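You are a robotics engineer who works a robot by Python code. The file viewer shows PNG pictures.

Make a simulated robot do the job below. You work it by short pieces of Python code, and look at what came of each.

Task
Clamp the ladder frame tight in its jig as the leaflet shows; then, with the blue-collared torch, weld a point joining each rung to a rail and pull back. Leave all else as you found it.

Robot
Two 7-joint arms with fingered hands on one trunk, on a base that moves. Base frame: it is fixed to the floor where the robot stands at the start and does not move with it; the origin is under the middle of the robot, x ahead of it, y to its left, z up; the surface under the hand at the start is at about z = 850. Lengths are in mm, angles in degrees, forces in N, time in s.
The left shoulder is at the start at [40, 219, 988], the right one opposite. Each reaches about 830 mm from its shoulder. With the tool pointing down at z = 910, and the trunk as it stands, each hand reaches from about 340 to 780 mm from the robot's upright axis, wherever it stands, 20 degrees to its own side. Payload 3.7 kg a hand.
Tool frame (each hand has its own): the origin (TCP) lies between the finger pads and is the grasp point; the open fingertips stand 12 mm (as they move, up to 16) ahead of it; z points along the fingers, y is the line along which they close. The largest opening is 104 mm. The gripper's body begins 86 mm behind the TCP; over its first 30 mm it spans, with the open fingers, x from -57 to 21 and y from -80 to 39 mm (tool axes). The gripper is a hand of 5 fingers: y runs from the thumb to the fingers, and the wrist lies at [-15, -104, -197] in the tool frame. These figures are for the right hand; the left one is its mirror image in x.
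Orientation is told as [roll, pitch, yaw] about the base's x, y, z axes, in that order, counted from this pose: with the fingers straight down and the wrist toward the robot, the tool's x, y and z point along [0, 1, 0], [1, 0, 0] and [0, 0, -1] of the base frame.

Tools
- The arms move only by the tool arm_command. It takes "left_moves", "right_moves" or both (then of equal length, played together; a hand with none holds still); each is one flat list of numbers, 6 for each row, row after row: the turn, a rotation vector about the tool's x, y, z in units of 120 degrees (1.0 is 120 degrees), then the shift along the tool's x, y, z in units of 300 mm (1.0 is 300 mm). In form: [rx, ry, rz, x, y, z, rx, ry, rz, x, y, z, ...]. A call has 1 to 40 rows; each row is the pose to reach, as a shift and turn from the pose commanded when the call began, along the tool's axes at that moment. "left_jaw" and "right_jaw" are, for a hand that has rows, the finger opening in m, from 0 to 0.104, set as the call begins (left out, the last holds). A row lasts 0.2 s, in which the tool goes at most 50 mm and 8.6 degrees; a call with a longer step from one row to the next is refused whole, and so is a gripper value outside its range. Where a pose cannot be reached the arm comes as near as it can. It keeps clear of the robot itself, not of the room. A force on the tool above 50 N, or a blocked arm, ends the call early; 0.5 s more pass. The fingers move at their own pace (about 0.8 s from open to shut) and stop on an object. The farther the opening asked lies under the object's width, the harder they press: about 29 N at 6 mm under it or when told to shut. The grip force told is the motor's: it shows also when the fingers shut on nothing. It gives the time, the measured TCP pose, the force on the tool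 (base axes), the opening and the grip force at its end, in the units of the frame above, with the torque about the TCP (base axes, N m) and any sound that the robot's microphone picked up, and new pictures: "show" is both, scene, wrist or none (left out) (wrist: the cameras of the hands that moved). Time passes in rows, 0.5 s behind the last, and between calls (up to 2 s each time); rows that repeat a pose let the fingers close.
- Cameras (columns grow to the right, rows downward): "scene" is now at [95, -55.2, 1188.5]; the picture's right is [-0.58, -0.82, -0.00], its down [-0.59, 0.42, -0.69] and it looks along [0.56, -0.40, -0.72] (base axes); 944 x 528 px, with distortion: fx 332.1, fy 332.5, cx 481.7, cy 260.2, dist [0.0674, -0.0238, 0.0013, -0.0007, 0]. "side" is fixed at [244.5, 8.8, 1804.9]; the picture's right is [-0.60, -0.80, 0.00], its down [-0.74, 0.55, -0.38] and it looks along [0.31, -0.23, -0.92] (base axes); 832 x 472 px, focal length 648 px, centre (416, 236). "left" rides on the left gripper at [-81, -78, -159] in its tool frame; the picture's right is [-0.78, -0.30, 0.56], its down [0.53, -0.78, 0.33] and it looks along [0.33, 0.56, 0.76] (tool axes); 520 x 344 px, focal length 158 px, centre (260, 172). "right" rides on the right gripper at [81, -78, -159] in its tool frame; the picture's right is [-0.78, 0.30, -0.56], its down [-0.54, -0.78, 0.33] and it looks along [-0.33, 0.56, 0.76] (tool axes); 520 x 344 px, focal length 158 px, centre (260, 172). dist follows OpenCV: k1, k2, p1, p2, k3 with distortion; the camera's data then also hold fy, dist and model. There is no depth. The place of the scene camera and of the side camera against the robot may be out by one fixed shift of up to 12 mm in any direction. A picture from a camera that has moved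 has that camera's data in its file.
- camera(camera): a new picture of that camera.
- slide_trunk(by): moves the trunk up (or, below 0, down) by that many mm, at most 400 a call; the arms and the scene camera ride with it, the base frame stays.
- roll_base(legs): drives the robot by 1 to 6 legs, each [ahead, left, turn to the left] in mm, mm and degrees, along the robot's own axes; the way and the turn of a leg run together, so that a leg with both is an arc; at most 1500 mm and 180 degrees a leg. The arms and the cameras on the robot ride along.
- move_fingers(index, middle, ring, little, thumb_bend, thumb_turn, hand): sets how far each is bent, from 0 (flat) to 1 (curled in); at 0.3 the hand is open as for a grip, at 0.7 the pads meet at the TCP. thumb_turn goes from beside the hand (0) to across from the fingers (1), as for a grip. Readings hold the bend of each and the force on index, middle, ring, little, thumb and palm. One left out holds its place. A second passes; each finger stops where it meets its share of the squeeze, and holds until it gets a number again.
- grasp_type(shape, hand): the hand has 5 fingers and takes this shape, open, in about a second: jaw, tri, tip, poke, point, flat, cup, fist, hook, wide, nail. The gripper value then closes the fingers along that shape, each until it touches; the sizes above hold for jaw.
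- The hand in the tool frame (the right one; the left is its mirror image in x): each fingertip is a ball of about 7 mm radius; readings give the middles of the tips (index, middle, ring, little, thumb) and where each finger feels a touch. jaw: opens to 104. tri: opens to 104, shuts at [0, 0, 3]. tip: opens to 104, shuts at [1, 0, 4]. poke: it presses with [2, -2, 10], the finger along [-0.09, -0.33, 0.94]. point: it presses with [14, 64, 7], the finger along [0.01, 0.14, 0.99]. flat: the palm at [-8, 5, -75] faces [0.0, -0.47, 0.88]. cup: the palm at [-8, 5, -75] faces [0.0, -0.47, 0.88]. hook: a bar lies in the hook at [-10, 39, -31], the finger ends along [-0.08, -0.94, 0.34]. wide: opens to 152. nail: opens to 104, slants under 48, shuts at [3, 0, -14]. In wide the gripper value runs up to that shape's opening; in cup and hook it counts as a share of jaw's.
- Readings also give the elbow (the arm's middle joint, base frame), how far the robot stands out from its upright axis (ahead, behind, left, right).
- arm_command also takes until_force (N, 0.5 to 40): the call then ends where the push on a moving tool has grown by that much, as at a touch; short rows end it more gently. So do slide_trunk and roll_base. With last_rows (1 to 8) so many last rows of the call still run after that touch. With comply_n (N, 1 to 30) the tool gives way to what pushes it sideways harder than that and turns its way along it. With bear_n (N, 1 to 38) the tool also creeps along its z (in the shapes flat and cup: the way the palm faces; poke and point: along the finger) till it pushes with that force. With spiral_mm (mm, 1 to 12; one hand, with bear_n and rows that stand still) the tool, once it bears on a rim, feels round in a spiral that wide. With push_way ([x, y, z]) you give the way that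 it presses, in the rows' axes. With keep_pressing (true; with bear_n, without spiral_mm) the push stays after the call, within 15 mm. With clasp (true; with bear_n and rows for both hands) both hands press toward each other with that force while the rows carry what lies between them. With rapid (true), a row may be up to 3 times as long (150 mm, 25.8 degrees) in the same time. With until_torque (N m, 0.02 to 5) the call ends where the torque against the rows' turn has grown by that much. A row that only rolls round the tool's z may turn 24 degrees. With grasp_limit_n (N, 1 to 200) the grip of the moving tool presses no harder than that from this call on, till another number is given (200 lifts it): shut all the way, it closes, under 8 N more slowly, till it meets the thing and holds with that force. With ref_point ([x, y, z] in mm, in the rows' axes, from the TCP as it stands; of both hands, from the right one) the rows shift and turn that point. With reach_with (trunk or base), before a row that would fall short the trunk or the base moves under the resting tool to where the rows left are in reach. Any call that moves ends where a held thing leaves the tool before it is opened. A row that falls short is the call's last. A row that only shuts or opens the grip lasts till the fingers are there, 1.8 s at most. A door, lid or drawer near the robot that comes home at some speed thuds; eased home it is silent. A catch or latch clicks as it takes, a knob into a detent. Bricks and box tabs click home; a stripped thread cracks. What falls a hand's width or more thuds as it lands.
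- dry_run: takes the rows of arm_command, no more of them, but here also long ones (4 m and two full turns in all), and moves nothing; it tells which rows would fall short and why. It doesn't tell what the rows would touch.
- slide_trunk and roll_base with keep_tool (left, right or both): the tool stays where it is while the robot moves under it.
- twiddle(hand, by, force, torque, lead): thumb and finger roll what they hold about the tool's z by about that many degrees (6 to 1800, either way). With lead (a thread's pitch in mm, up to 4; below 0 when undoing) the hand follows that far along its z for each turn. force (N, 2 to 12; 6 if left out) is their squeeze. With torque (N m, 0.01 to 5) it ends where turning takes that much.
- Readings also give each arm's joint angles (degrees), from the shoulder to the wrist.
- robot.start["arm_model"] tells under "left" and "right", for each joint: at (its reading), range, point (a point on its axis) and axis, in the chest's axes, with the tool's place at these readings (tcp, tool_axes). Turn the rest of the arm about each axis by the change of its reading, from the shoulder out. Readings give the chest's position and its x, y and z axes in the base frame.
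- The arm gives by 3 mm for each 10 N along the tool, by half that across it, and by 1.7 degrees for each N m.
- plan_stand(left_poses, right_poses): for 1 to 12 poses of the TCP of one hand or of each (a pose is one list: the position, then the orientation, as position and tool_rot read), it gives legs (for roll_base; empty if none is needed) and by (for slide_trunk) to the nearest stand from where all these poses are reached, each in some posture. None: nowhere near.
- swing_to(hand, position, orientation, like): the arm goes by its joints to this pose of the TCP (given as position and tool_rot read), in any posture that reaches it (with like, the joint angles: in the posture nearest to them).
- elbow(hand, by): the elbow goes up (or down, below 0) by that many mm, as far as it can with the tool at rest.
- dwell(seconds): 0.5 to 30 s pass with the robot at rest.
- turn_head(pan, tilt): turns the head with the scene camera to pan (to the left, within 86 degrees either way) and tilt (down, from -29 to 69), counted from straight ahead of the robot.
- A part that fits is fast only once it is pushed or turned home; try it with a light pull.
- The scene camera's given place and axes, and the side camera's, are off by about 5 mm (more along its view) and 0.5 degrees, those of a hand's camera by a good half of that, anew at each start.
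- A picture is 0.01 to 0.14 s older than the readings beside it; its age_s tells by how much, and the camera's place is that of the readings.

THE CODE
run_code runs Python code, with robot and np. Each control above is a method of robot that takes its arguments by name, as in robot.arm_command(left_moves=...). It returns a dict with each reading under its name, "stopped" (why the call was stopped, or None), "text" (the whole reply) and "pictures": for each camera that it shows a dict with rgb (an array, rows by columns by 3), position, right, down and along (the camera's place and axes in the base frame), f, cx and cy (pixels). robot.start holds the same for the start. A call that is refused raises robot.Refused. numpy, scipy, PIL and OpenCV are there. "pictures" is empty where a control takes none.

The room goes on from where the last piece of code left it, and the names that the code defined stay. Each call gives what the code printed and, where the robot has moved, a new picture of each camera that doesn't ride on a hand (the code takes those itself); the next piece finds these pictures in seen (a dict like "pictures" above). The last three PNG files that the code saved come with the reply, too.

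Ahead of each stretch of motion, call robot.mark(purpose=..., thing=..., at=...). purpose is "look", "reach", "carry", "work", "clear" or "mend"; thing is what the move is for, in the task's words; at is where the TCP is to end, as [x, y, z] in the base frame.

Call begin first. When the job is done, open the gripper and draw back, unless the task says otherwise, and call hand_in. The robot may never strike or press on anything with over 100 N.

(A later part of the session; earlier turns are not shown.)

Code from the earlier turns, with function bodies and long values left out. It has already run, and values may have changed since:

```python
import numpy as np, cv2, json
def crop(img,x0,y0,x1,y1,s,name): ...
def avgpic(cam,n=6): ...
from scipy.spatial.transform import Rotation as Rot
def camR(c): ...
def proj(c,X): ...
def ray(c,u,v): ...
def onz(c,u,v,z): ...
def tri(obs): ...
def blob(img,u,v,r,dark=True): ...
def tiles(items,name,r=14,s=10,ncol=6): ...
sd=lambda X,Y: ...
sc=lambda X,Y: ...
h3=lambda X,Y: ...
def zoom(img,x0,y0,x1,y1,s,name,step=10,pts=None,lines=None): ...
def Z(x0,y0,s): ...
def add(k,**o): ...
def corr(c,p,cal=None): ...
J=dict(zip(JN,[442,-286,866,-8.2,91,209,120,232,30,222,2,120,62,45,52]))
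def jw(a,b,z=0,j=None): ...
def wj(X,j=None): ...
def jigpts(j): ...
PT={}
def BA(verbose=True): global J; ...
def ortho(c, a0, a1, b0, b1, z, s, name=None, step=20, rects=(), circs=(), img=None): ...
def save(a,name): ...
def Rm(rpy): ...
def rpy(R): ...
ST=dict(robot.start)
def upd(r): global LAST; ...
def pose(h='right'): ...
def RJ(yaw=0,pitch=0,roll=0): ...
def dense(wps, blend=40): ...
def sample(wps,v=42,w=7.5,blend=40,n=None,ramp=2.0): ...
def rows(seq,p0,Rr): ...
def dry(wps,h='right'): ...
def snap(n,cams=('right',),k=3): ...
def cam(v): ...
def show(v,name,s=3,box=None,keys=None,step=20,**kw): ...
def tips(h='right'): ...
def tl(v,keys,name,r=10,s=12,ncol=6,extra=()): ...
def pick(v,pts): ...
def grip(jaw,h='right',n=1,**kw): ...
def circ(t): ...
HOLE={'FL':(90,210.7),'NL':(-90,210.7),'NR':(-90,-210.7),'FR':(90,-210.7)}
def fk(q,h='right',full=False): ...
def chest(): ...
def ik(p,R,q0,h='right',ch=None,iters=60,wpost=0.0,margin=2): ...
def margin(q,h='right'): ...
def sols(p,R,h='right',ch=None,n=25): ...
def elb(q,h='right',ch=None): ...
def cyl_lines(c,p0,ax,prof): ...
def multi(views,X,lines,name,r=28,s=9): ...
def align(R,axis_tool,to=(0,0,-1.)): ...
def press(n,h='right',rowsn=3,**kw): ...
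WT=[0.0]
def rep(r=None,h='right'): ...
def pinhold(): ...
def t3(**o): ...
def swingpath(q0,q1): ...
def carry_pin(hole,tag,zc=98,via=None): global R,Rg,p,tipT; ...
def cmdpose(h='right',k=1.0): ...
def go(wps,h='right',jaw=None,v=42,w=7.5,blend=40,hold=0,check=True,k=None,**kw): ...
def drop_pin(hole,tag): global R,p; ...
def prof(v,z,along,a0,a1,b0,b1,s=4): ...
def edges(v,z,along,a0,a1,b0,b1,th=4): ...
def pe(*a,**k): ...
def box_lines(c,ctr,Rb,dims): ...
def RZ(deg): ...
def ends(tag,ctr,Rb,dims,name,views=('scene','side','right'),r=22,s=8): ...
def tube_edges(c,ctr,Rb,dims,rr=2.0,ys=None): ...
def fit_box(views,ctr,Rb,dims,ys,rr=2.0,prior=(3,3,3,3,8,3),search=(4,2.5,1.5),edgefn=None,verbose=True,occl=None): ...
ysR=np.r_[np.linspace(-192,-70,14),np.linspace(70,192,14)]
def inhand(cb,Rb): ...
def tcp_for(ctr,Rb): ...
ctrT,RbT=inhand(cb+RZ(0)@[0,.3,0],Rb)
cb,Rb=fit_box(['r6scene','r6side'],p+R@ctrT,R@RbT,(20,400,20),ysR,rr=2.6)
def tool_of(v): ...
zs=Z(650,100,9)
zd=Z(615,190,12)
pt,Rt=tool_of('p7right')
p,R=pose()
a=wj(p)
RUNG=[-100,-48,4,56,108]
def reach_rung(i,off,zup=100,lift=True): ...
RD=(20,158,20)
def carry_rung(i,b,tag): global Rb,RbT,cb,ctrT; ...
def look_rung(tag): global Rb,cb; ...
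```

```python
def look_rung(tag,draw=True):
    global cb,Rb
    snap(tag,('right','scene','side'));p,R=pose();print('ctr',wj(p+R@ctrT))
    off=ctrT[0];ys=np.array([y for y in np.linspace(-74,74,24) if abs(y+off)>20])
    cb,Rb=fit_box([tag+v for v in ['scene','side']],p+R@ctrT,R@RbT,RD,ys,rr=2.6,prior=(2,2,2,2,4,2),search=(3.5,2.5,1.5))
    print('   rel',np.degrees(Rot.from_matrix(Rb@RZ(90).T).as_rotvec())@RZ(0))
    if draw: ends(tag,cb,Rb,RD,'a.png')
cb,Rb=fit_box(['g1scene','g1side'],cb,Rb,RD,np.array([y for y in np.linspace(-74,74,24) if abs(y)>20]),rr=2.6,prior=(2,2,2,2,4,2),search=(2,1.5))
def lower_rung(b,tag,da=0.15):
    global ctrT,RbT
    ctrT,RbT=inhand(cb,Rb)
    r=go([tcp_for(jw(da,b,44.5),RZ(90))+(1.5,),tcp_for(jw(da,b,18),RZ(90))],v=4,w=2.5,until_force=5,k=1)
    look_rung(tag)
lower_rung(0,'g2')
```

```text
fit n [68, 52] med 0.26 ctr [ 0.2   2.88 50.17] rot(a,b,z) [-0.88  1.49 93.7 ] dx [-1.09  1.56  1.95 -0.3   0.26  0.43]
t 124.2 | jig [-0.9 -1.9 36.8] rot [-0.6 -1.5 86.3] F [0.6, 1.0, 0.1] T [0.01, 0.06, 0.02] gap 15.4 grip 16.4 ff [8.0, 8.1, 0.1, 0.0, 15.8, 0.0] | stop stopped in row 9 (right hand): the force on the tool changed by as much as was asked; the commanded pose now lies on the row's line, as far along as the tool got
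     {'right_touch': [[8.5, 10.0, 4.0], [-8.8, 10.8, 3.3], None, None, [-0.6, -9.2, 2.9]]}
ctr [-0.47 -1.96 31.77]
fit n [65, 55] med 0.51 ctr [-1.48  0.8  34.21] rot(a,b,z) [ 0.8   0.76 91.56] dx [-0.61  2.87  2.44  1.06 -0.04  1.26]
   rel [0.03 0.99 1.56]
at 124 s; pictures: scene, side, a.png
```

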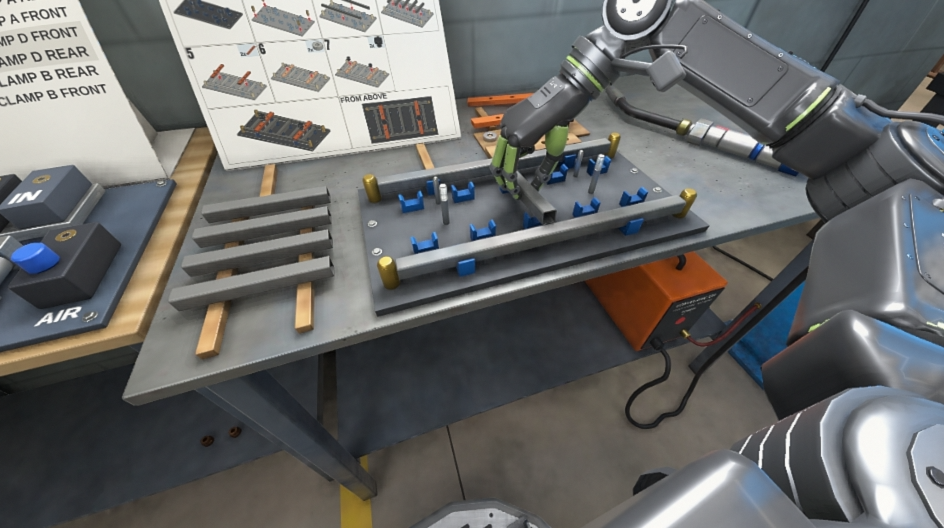

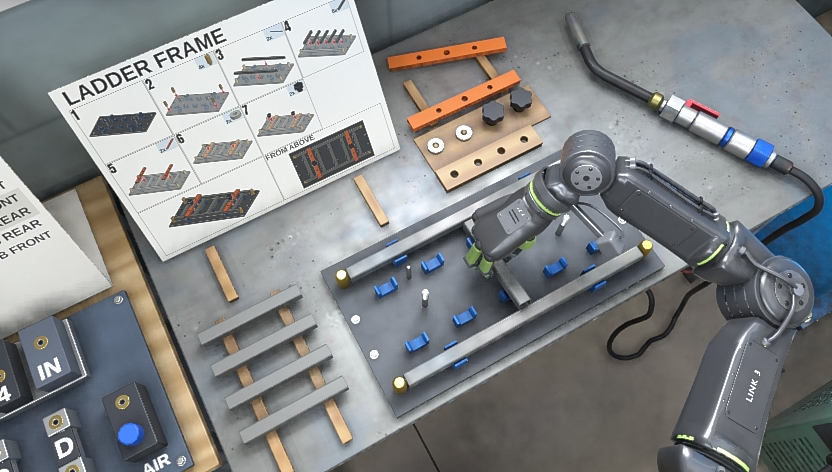

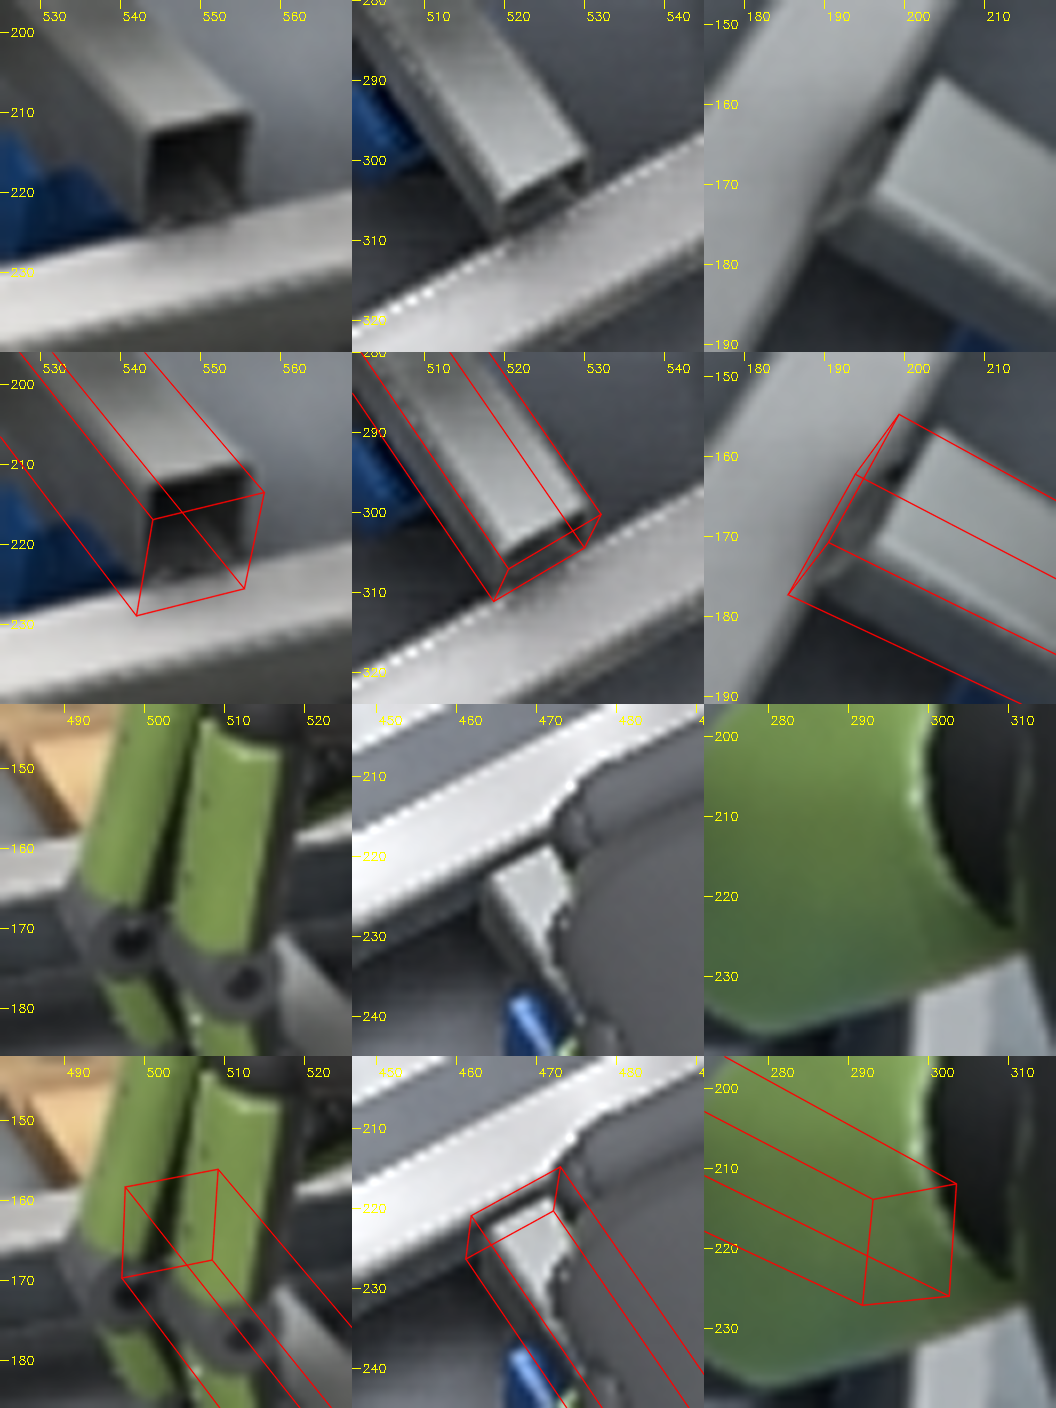

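```python
p,R=pose()
ys=np.array([y for y in np.linspace(-74,74,24) if abs(y)>20])
R1=RZ(0)@Rot.from_euler('y',7,degrees=True).as_matrix()@RZ(0).T@RZ(90)
for vs in (['g2scene','g2side'],['g2scene','g2side','g2right']):
    cb,Rb=fit_box(vs,jw(0,0,32.5),R1,RD,ys,rr=2.6,prior=(2,2,2,3,4,2),search=(3.5,2.5,1.5))
    print('   rel',np.degrees(Rot.from_matrix(Rb@RZ(90).T).as_rotvec())@RZ(0))
    for nm,q in [('near bottom',(0,79,-10)),('near top',(0,79,10)),('far bottom',(0,-79,-10)),('far top',(0,-79,10))]: print(nm,wj(cb+Rb@q))
ends('g2',cb,Rb,RD,'a.png')
for a0 in(-90,90): fit_box(['g2scene','g2side'],jw(a0,0,22),RZ(0),(20,400,20),ysR,rr=2.6)
show('g2right','b.png',keys=['sLt','gLt','sRt','gRt','bNL','bFL'],lines=box_lines(cam('g2right'),jw(-89.6,0,22),RZ(0),(20,400,20))+box_lines(cam('g2right'),jw(89.7,0,22),RZ(0),(20,400,20)));
```

```text
fit n [65, 57] med 0.4 ctr [ 0.09  0.91 32.75] rot(a,b,z) [ 4.13  4.62 90.71] dx [ 0.22  0.89  0.25 -1.44  0.36  0.77]
   rel [-0.31  5.56  0.79]
near bottom [-79.5   -0.21  30.45]
near top [-77.56  -0.09  50.36]
far bottom [77.74  1.92 15.15]
far top [79.68  2.04 35.05]
fit n [66, 56, 31] med 0.37 ctr [ 1.65 -0.56 29.58] rot(a,b,z) [ 5.77  3.71 90.35] dx [ 1.56 -0.79 -2.92 -0.97 -1.28  0.52]
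   rel [1.31 6.03 0.45]
near bottom [-77.96  -1.04  27.92]
near top [-75.86  -1.49  47.81]
far bottom [79.16  0.37 11.35]
far top [81.26 -0.08 31.23]
fit n [101, 94] med 0.28 ctr [-90.26   0.77  22.89] rot(a,b,z) [ 0.01 -0.41 -0.03] dx [-0.15  0.8   0.89  0.01 -0.41 -0.03]
fit n [89, 80] med 0.21 ctr [89.12  1.03 22.21] rot(a,b,z) [-0.2  -0.34 -0.29] dx [-0.73  1.14  0.21 -0.2  -0.34 -0.29]
at 124 s; pictures: a.png, b.png
```

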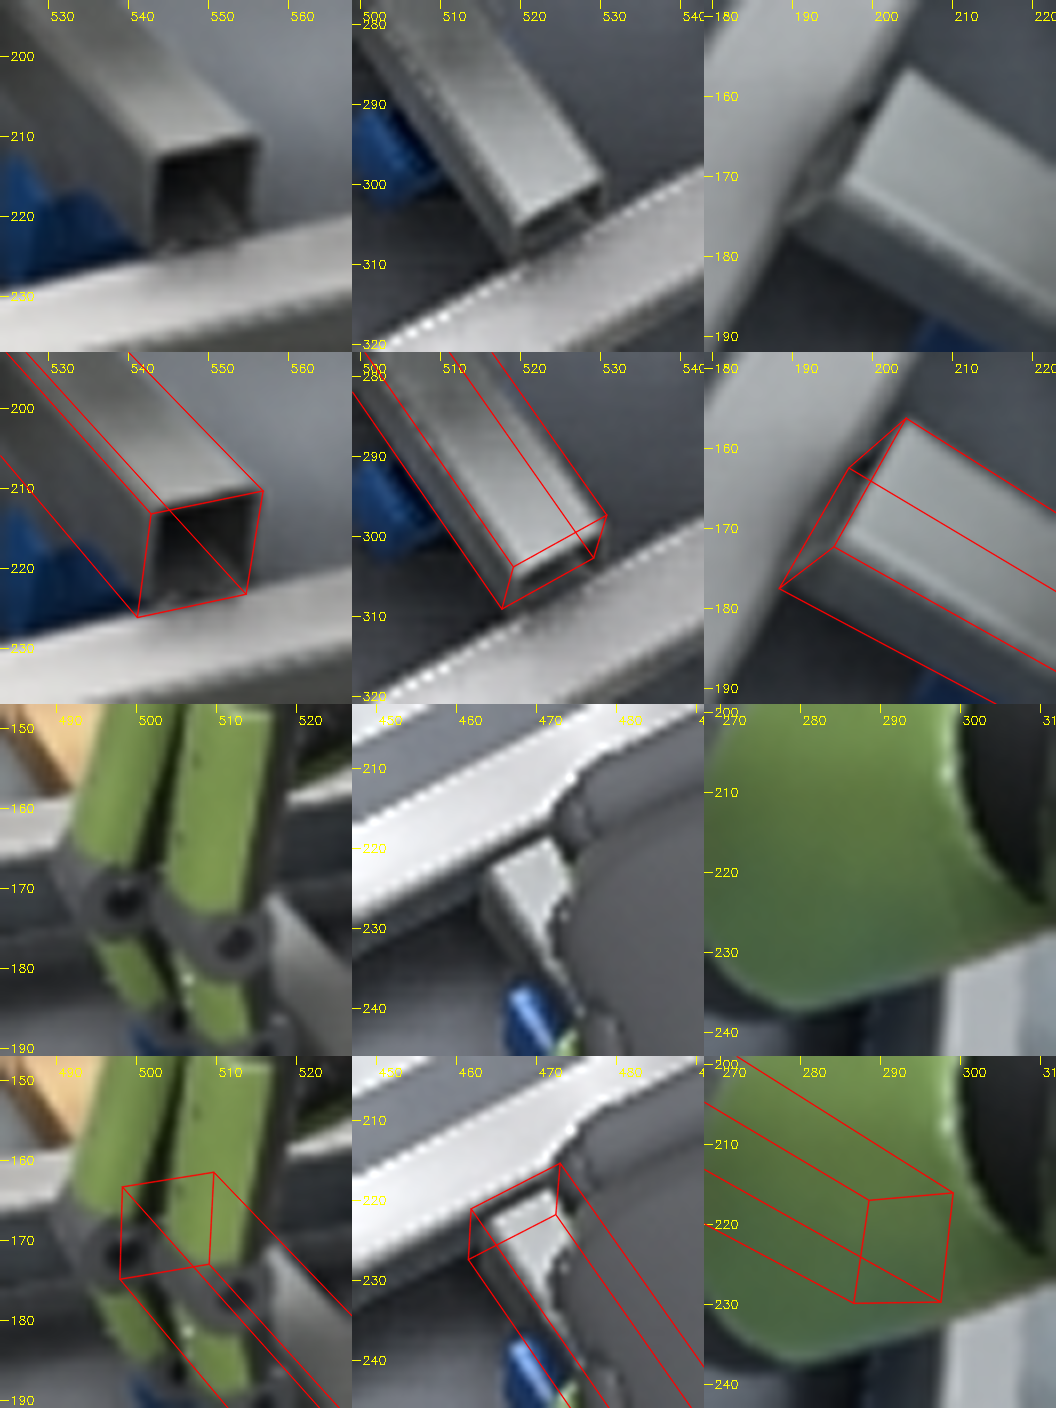

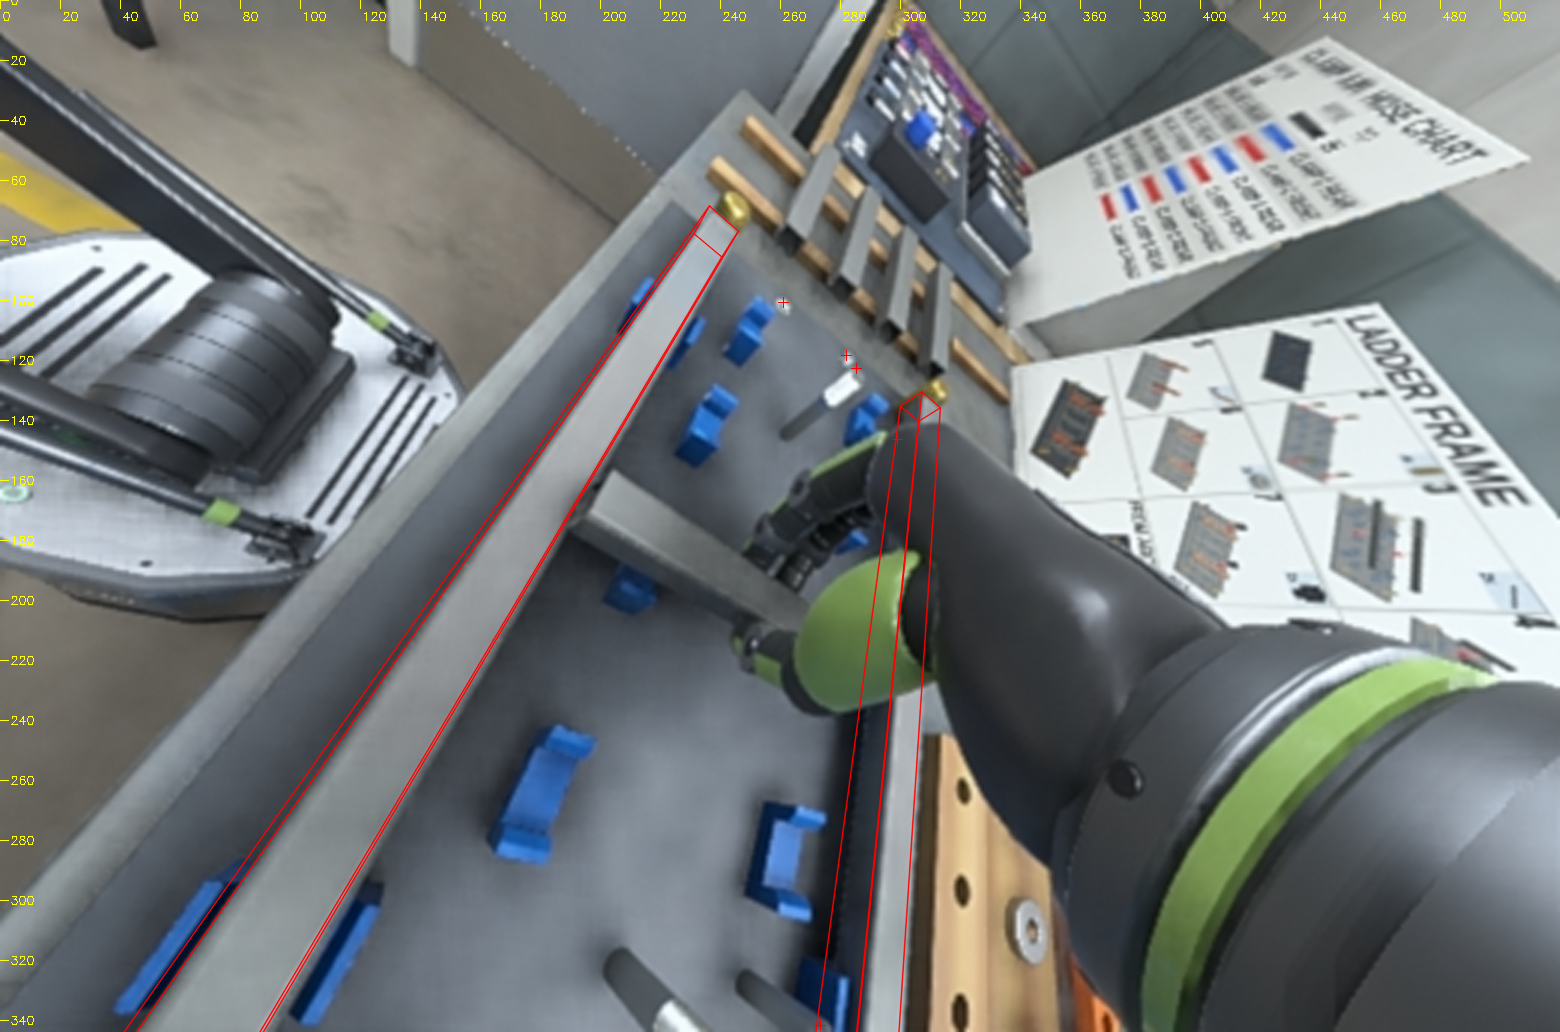

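```python
def Rrung(tilt=0,yaw=0,roll=0): return RZ(0)@Rot.from_euler('xyz',[roll,tilt,yaw],degrees=True).as_matrix()@RZ(0).T@RZ(90)
cb=jw(0,0.5,31.5);Rb=Rrung(6.5,.5)
ctrT,RbT=inhand(cb,Rb)
robot.mark(purpose='carry',thing='rung',at=list(tcp_for(jw(0,0,22),RZ(90))[0]))
r=go([tcp_for(jw(1.6,.3,31.3),Rrung(6))+(1,),tcp_for(jw(1.2,0,22),Rrung(0))+(1,),tcp_for(jw(1.0,0,18.5),Rrung(0))],v=2.5,w=1.6,until_force=6,k=1)
look_rung('g3')
```

```text
t 126.3 | jig [ 1.5 -0.5 26. ] rot [-7.1 -2.1 86. ] F [-0.1, 0.7, 0.4] T [0.0, 0.03, 0.06] gap 14.4 grip 15.5 ff [7.9, 7.3, 0.0, 0.1, 14.4, 0.1] | stop stopped in row 8 (right hand): the force on the tool changed by as much as was asked; the commanded pose now lies on the row's line, as far along as the tool got
     {'right_touch': [[8.3, 10.5, 3.8], [-9.0, 11.2, 2.9], None, None, [0.1, -10.5, 2.9]]}
ctr [ 2.93  1.95 20.84]
fit n [64, 58] med 0.34 ctr [ 1.3  -0.09 22.14] rot(a,b,z) [-0.79 -3.09 90.38] dx [-1.91 -1.79  1.3  -2.44 -1.33  0.4 ]
   rel [ 1.46 -2.47  0.4 ]
at 126 s; pictures: scene, side, a.png
```

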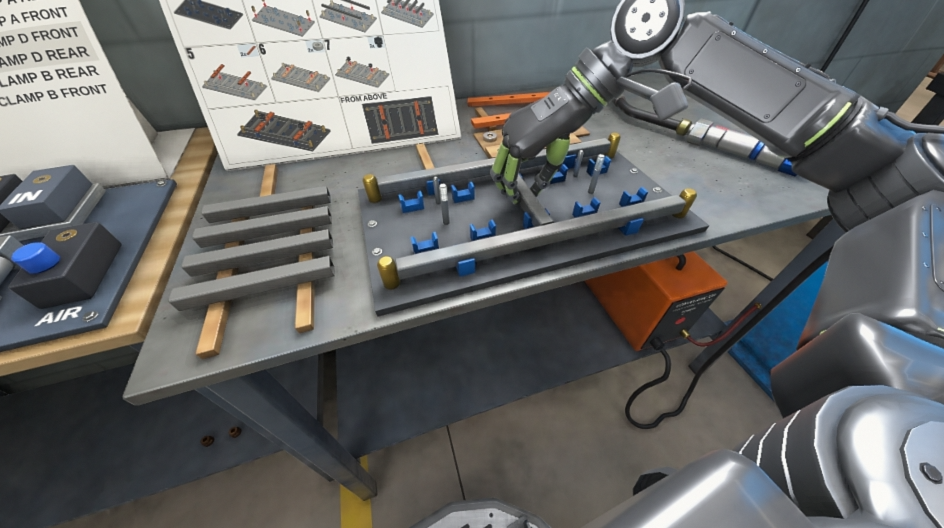

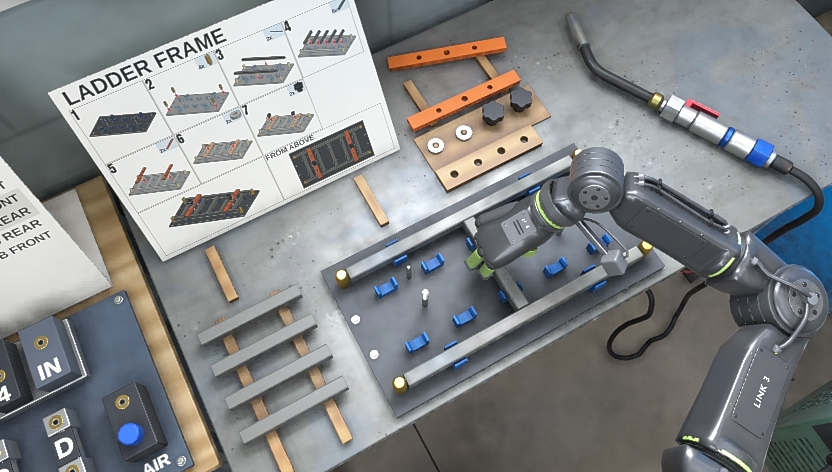

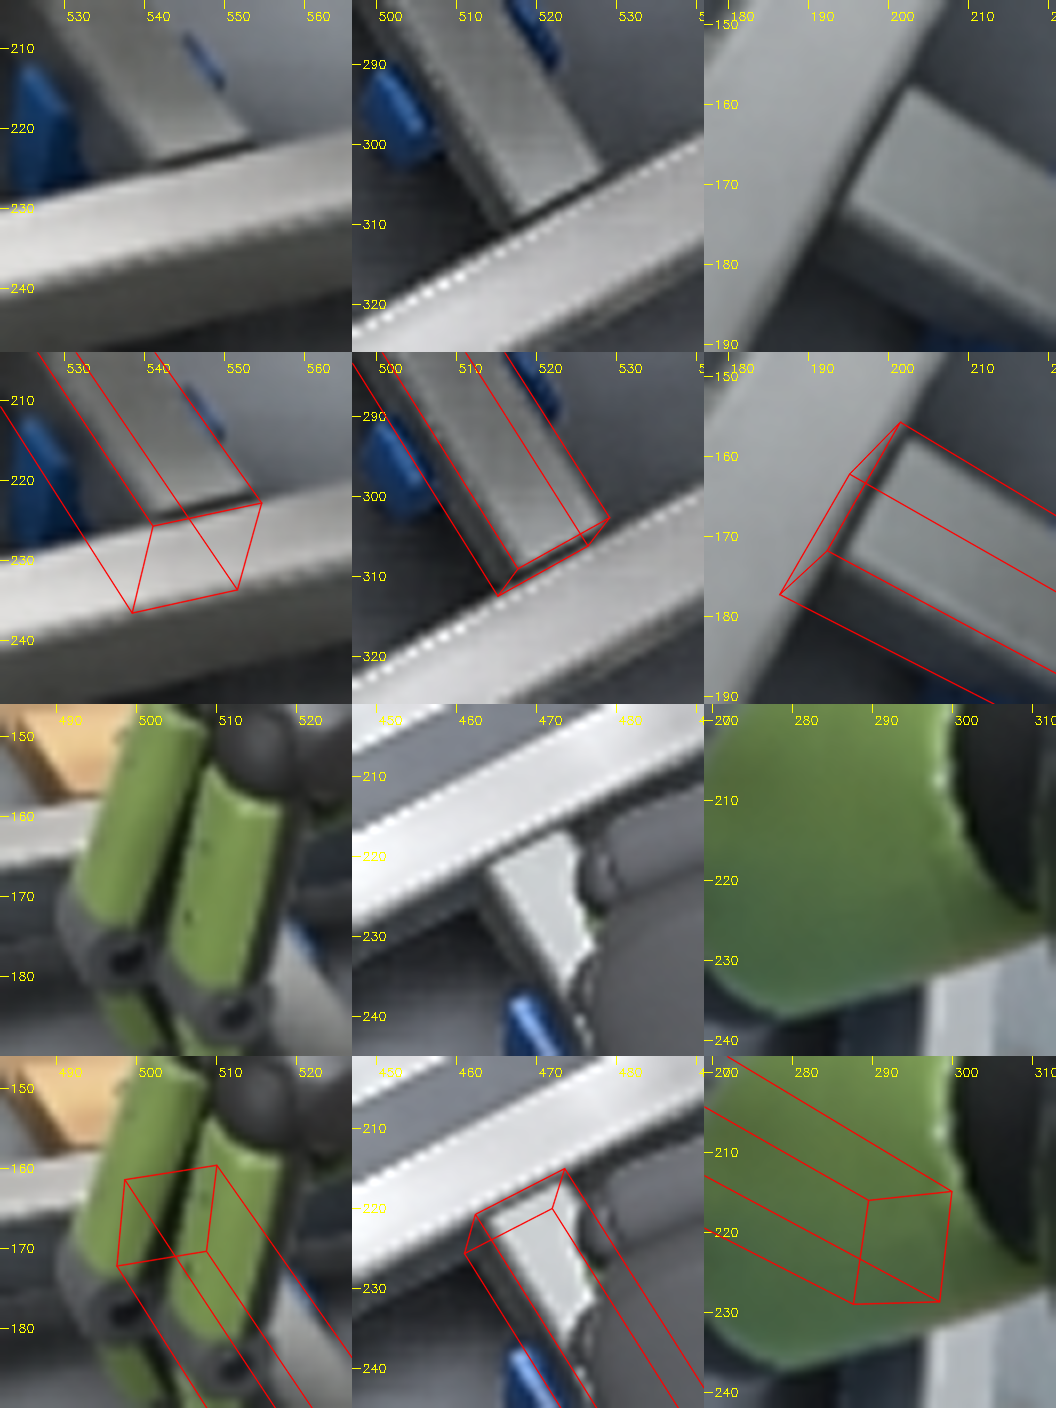

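```python
robot.mark(purpose='clear',thing='rung',at=list(pose()[0]+[0,0,70]))
grip(28)
def reach_rung(i,off,zup=105):
    p,R=pose();a=wj(p);WT[0]=0
    robot.mark(purpose='reach',thing='rung',at=list(jw(RUNG[i]-1.3,355-off,15.5)))
    go([(jw(a[0],a[1],zup),R,25),(jw(RUNG[i]-1.3,355-off,zup-20),RJ(),28),(jw(RUNG[i]-1.3,355-off,38),RJ())],v=42,w=8.2,k=.3)
    go([(jw(RUNG[i]-1.3,355-off,15.5),RJ())],v=14,jaw=30,k=.3)
    return grip(11,grasp_limit_n=22,n=2)
def carry_rung(i,b,tag):
    global ctrT,RbT,cb,Rb
    p,R=cmdpose('right',.35);a=wj(p)
    ctrT=R.T@(jw(RUNG[i],355,9.5)-p);RbT=R.T@RZ(0);ctrT[1]=-.3
    WT[0]=1.3
    robot.mark(purpose='carry',thing='rung',at=list(tcp_for(jw(0,b,22),RZ(90))[0]))
    go([(jw(a[0],a[1],110),R,30),tcp_for(jw(-1,b,100),Rrung(4))+(20,),tcp_for(jw(-1,b,53),Rrung(4))],v=40,w=8.2,hold=1,k=.35)
    return look_rung(tag)
reach_rung(1,21)
snap('g4',('scene','side'))
fit_box(['g4scene','g4side'],jw(0,0,22),RZ(90),RD,np.linspace(-70,70,20),rr=2.6,search=(2,1.5))
carry_rung(1,160,'g5')
```

```text
t 127.6 | jig [-0.1 -1.6 26.1] rot [-7.1 -2.1 86. ] F [0.2, -0.2, -0.1] T [0.0, 0.0, -0.02] gap 29.3 grip 0.2 ff [0.1, 0.1, 0.0, 0.1, 0.0, 0.0]  
     {'right_mean force': [0.15, 0.59, 0.37]}
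   tips [[8.1, 20.6, 4.4], [-8.8, 21.6, 4.4], [-25.4, -7.3, -56.3], [-35.5, -8.6, -61.4], [0.1, -22.1, 3.1]]
t 131.7 | jig [-47.9 333.5  36.1] rot [-0.3 -0.2  0.2] F [0.0, 0.1, 0.5] T [0.02, 0.0, 0.0] gap 29.3 grip 0.1 ff [0.0, 0.0, 0.1, 0.0, 0.0, 0.1]  
t 133.0 | jig [-48.9 333.9  13.5] rot [-0.1  0.4 -0.3] F [0.0, 0.6, -0.2] T [0.04, 0.0, 0.0] gap 29.5 grip 0.1 ff [0.0, 0.0, 0.1, 0.0, 0.1, 0.1]  
t 134.5 | jig [-48.8 333.9  13.3] rot [ 0.   0.4 -0.3] F [0.0, 0.0, 0.1] T [0.02, -0.01, 0.0] gap 15.6 grip 22.3 ff [11.3, 9.1, 0.0, 0.0, 20.4, 0.0]  
     {'right_mean force': [0.18, -0.01, -0.08], 'right_touch': [[7.6, 9.9, 3.7], [-8.9, 9.5, 3.3], None, None, [0.1, -9.9, 2.2]]}
   tips [[8.0, 13.4, 3.7], [-9.1, 14.0, 2.0], [-25.1, -7.4, -62.1], [-35.8, -7.6, -67.2], [-0.4, -15.5, 2.7]]
fit n [76, 64] med 0.29 ctr [ 1.81 -0.65 21.71] rot(a,b,z) [ 0.98 -1.64 89.8 ] dx [ 1.7  -0.9  -0.29 -0.42 -1.67 -0.19]
t 138.4 | jig [ 21.4 160.8  56.8] rot [ 4.2  0.3 90. ] F [0.6, -0.8, -1.8] T [0.01, 0.0, -0.02] gap 14.7 grip 17.2 ff [9.0, 7.7, 0.0, 0.0, 16.7, 0.0]  
     {'right_touch': [[9.7, 8.9, 4.5], [-9.0, 9.2, 4.3], None, None, [-0.3, -11.0, 2.4]]}
ctr [  0.   160.51  53.12]
fit n [42, 34] med 0.16 ctr [ -2.55 160.18  52.91] rot(a,b,z) [-2.77  3.46 89.31] dx [-2.57  0.03 -0.22 -3.75  3.79 -0.88]
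   rel [-3.97  0.44 -0.65]
at 138 s; pictures: scene, side, a.png
```

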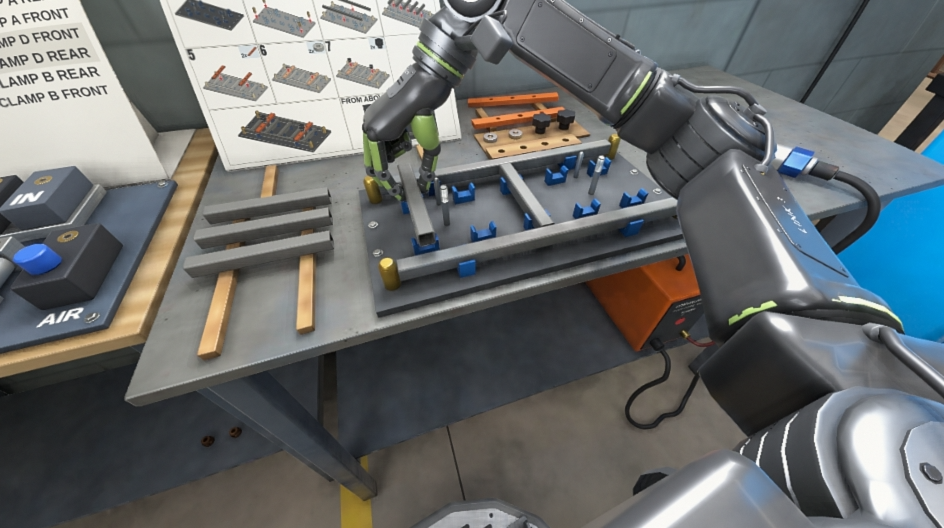

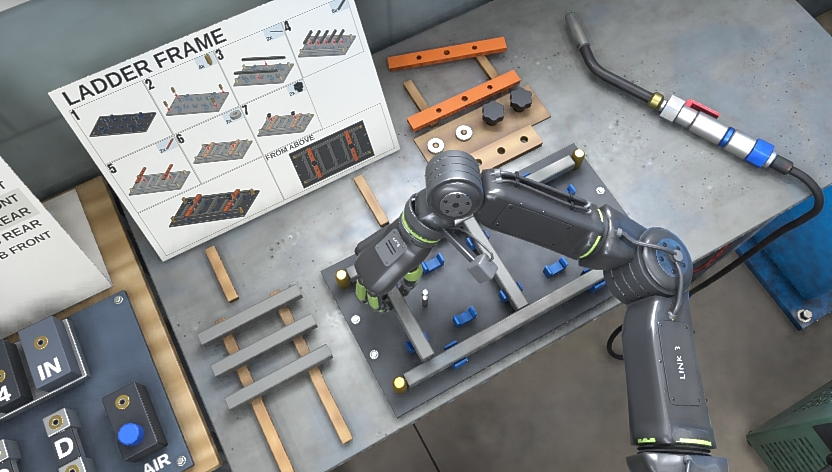

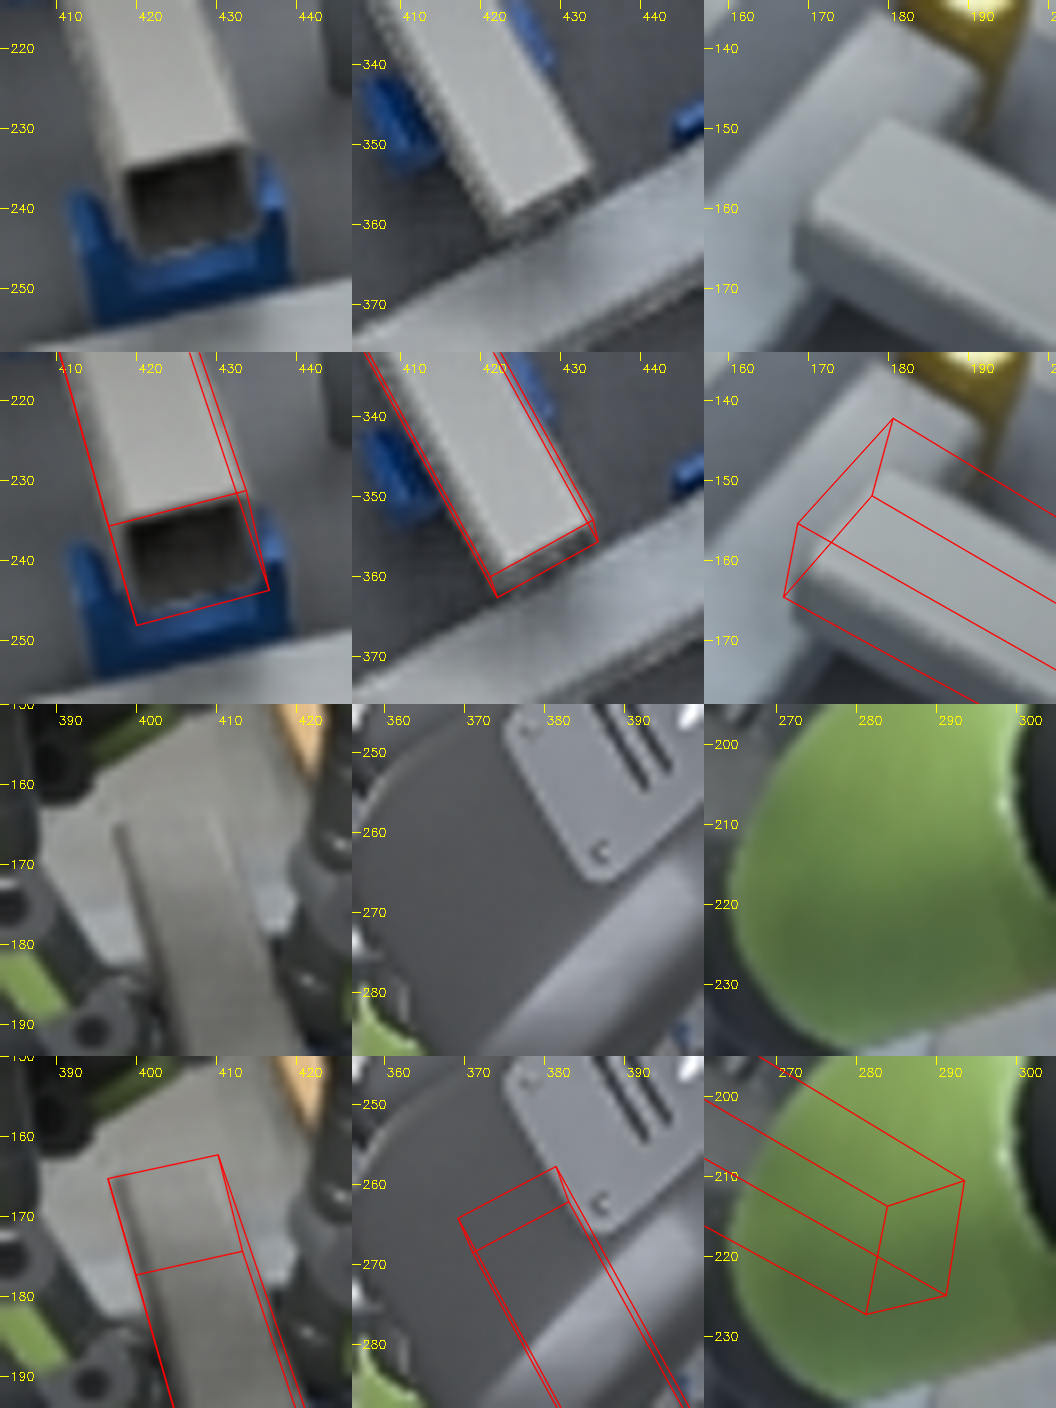

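```python
for k,h in HOLE.items(): PT['pin'+k]=jw(*h,40)
show('g5right','a.png',keys=['sLt','gLt','sLb','sRt','gRt','bNL','bFL','pinNL','pinFL','cNL'],lines=box_lines(cam('g5right'),jw(-90,0,22),RZ(0),(20,400,20))+box_lines(cam('g5right'),jw(89.7,0,22),RZ(0),(20,400,20))+box_lines(cam('g5right'),jw(0,0,22),RZ(90),RD));
print(tool_of('g5right')[0],pose()[0])
```

```text
[ 484.65 -135.71  920.26] [ 485.  -133.7  920.5]
at 138 s; pictures: a.png
```

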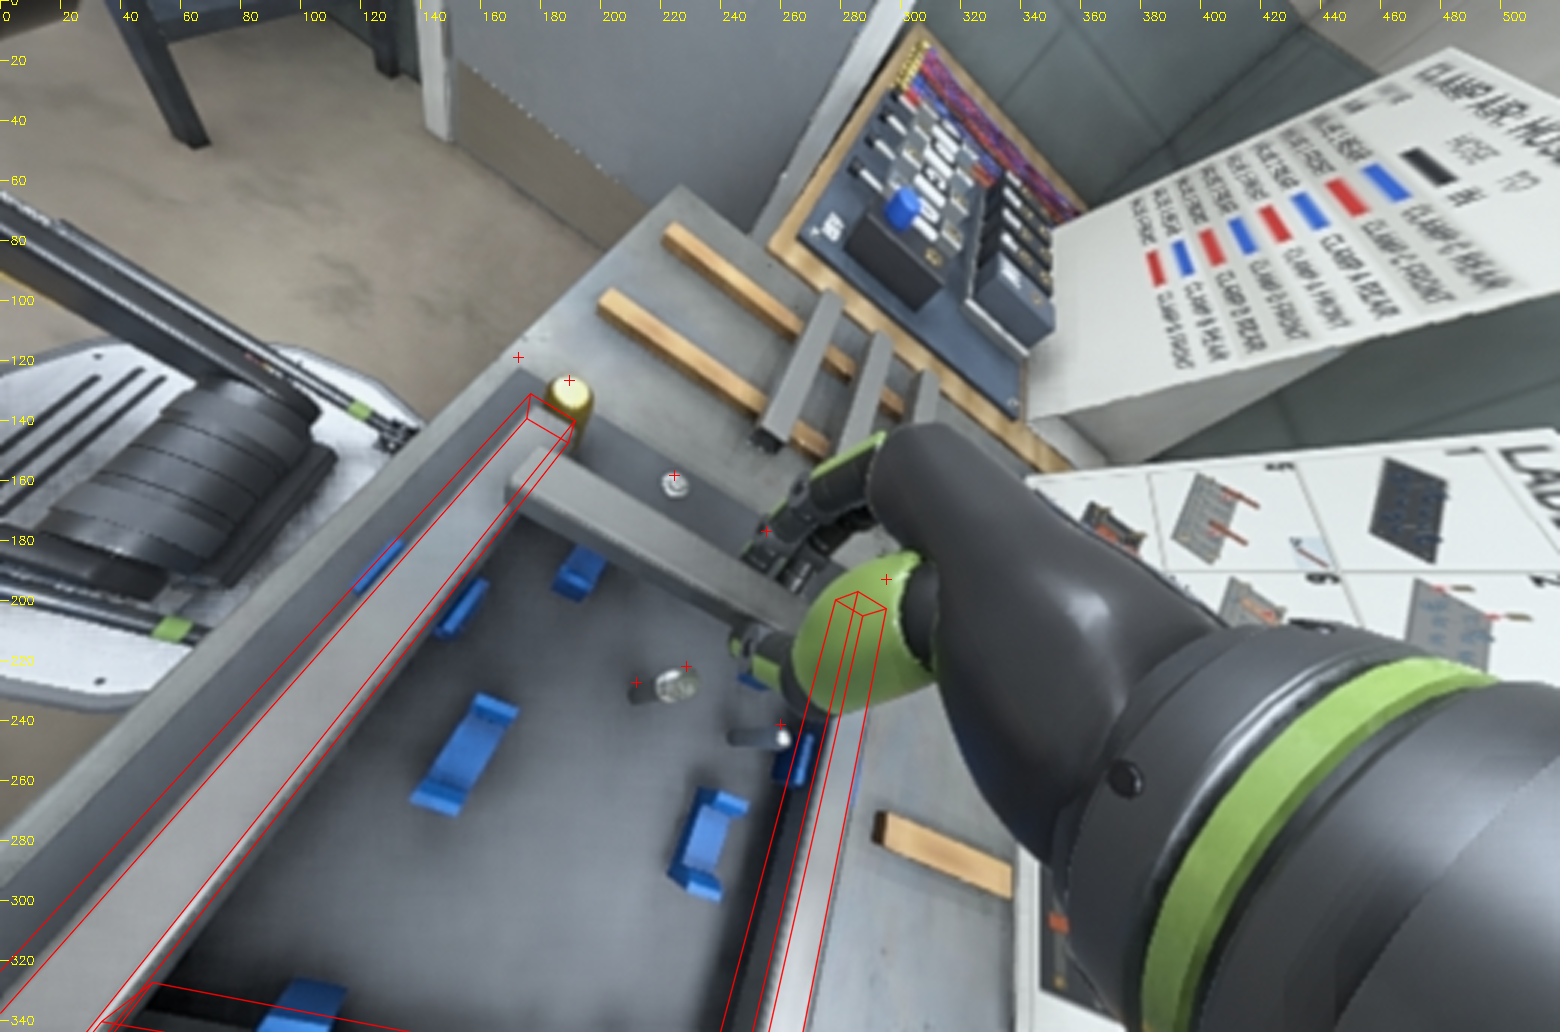

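```python
pick('p7right',[None,(359,124),None,(840,122),(1081,117),(1320,122),None,None,(597,361),(838,359),None,None])
pick('p3right',[(132,120),(376,116),(622,108),(850,117),(1100,105),(1332,111),(113,347),None])
pick('p4right',[(118,122),(361,117),(602,118),(842,122),(1083,124),(1323,126),(121,361),(361,363),(607,357),(838,360),(1081,363),(1317,359)])
for k,h in HOLE.items(): PT['pin'+k]=jw(*h,40)
tl('g5right',['pinNL','bNL','sLt','gLt','cNL','sLb'],'a.png',r=12,s=10)
tl('g2right',['bNL','bFL','sLt','sLb','sRb','gRb','W2','cNL','pinNL'],'b.png',r=12,s=10)
tl('p11right',['bNL','bFL','sLt','sLb','gLt','cNL','pinFL','cFL'],'c.png',r=12,s=10)
```

```text
at 138 s; pictures: a.png, b.png, c.png
```

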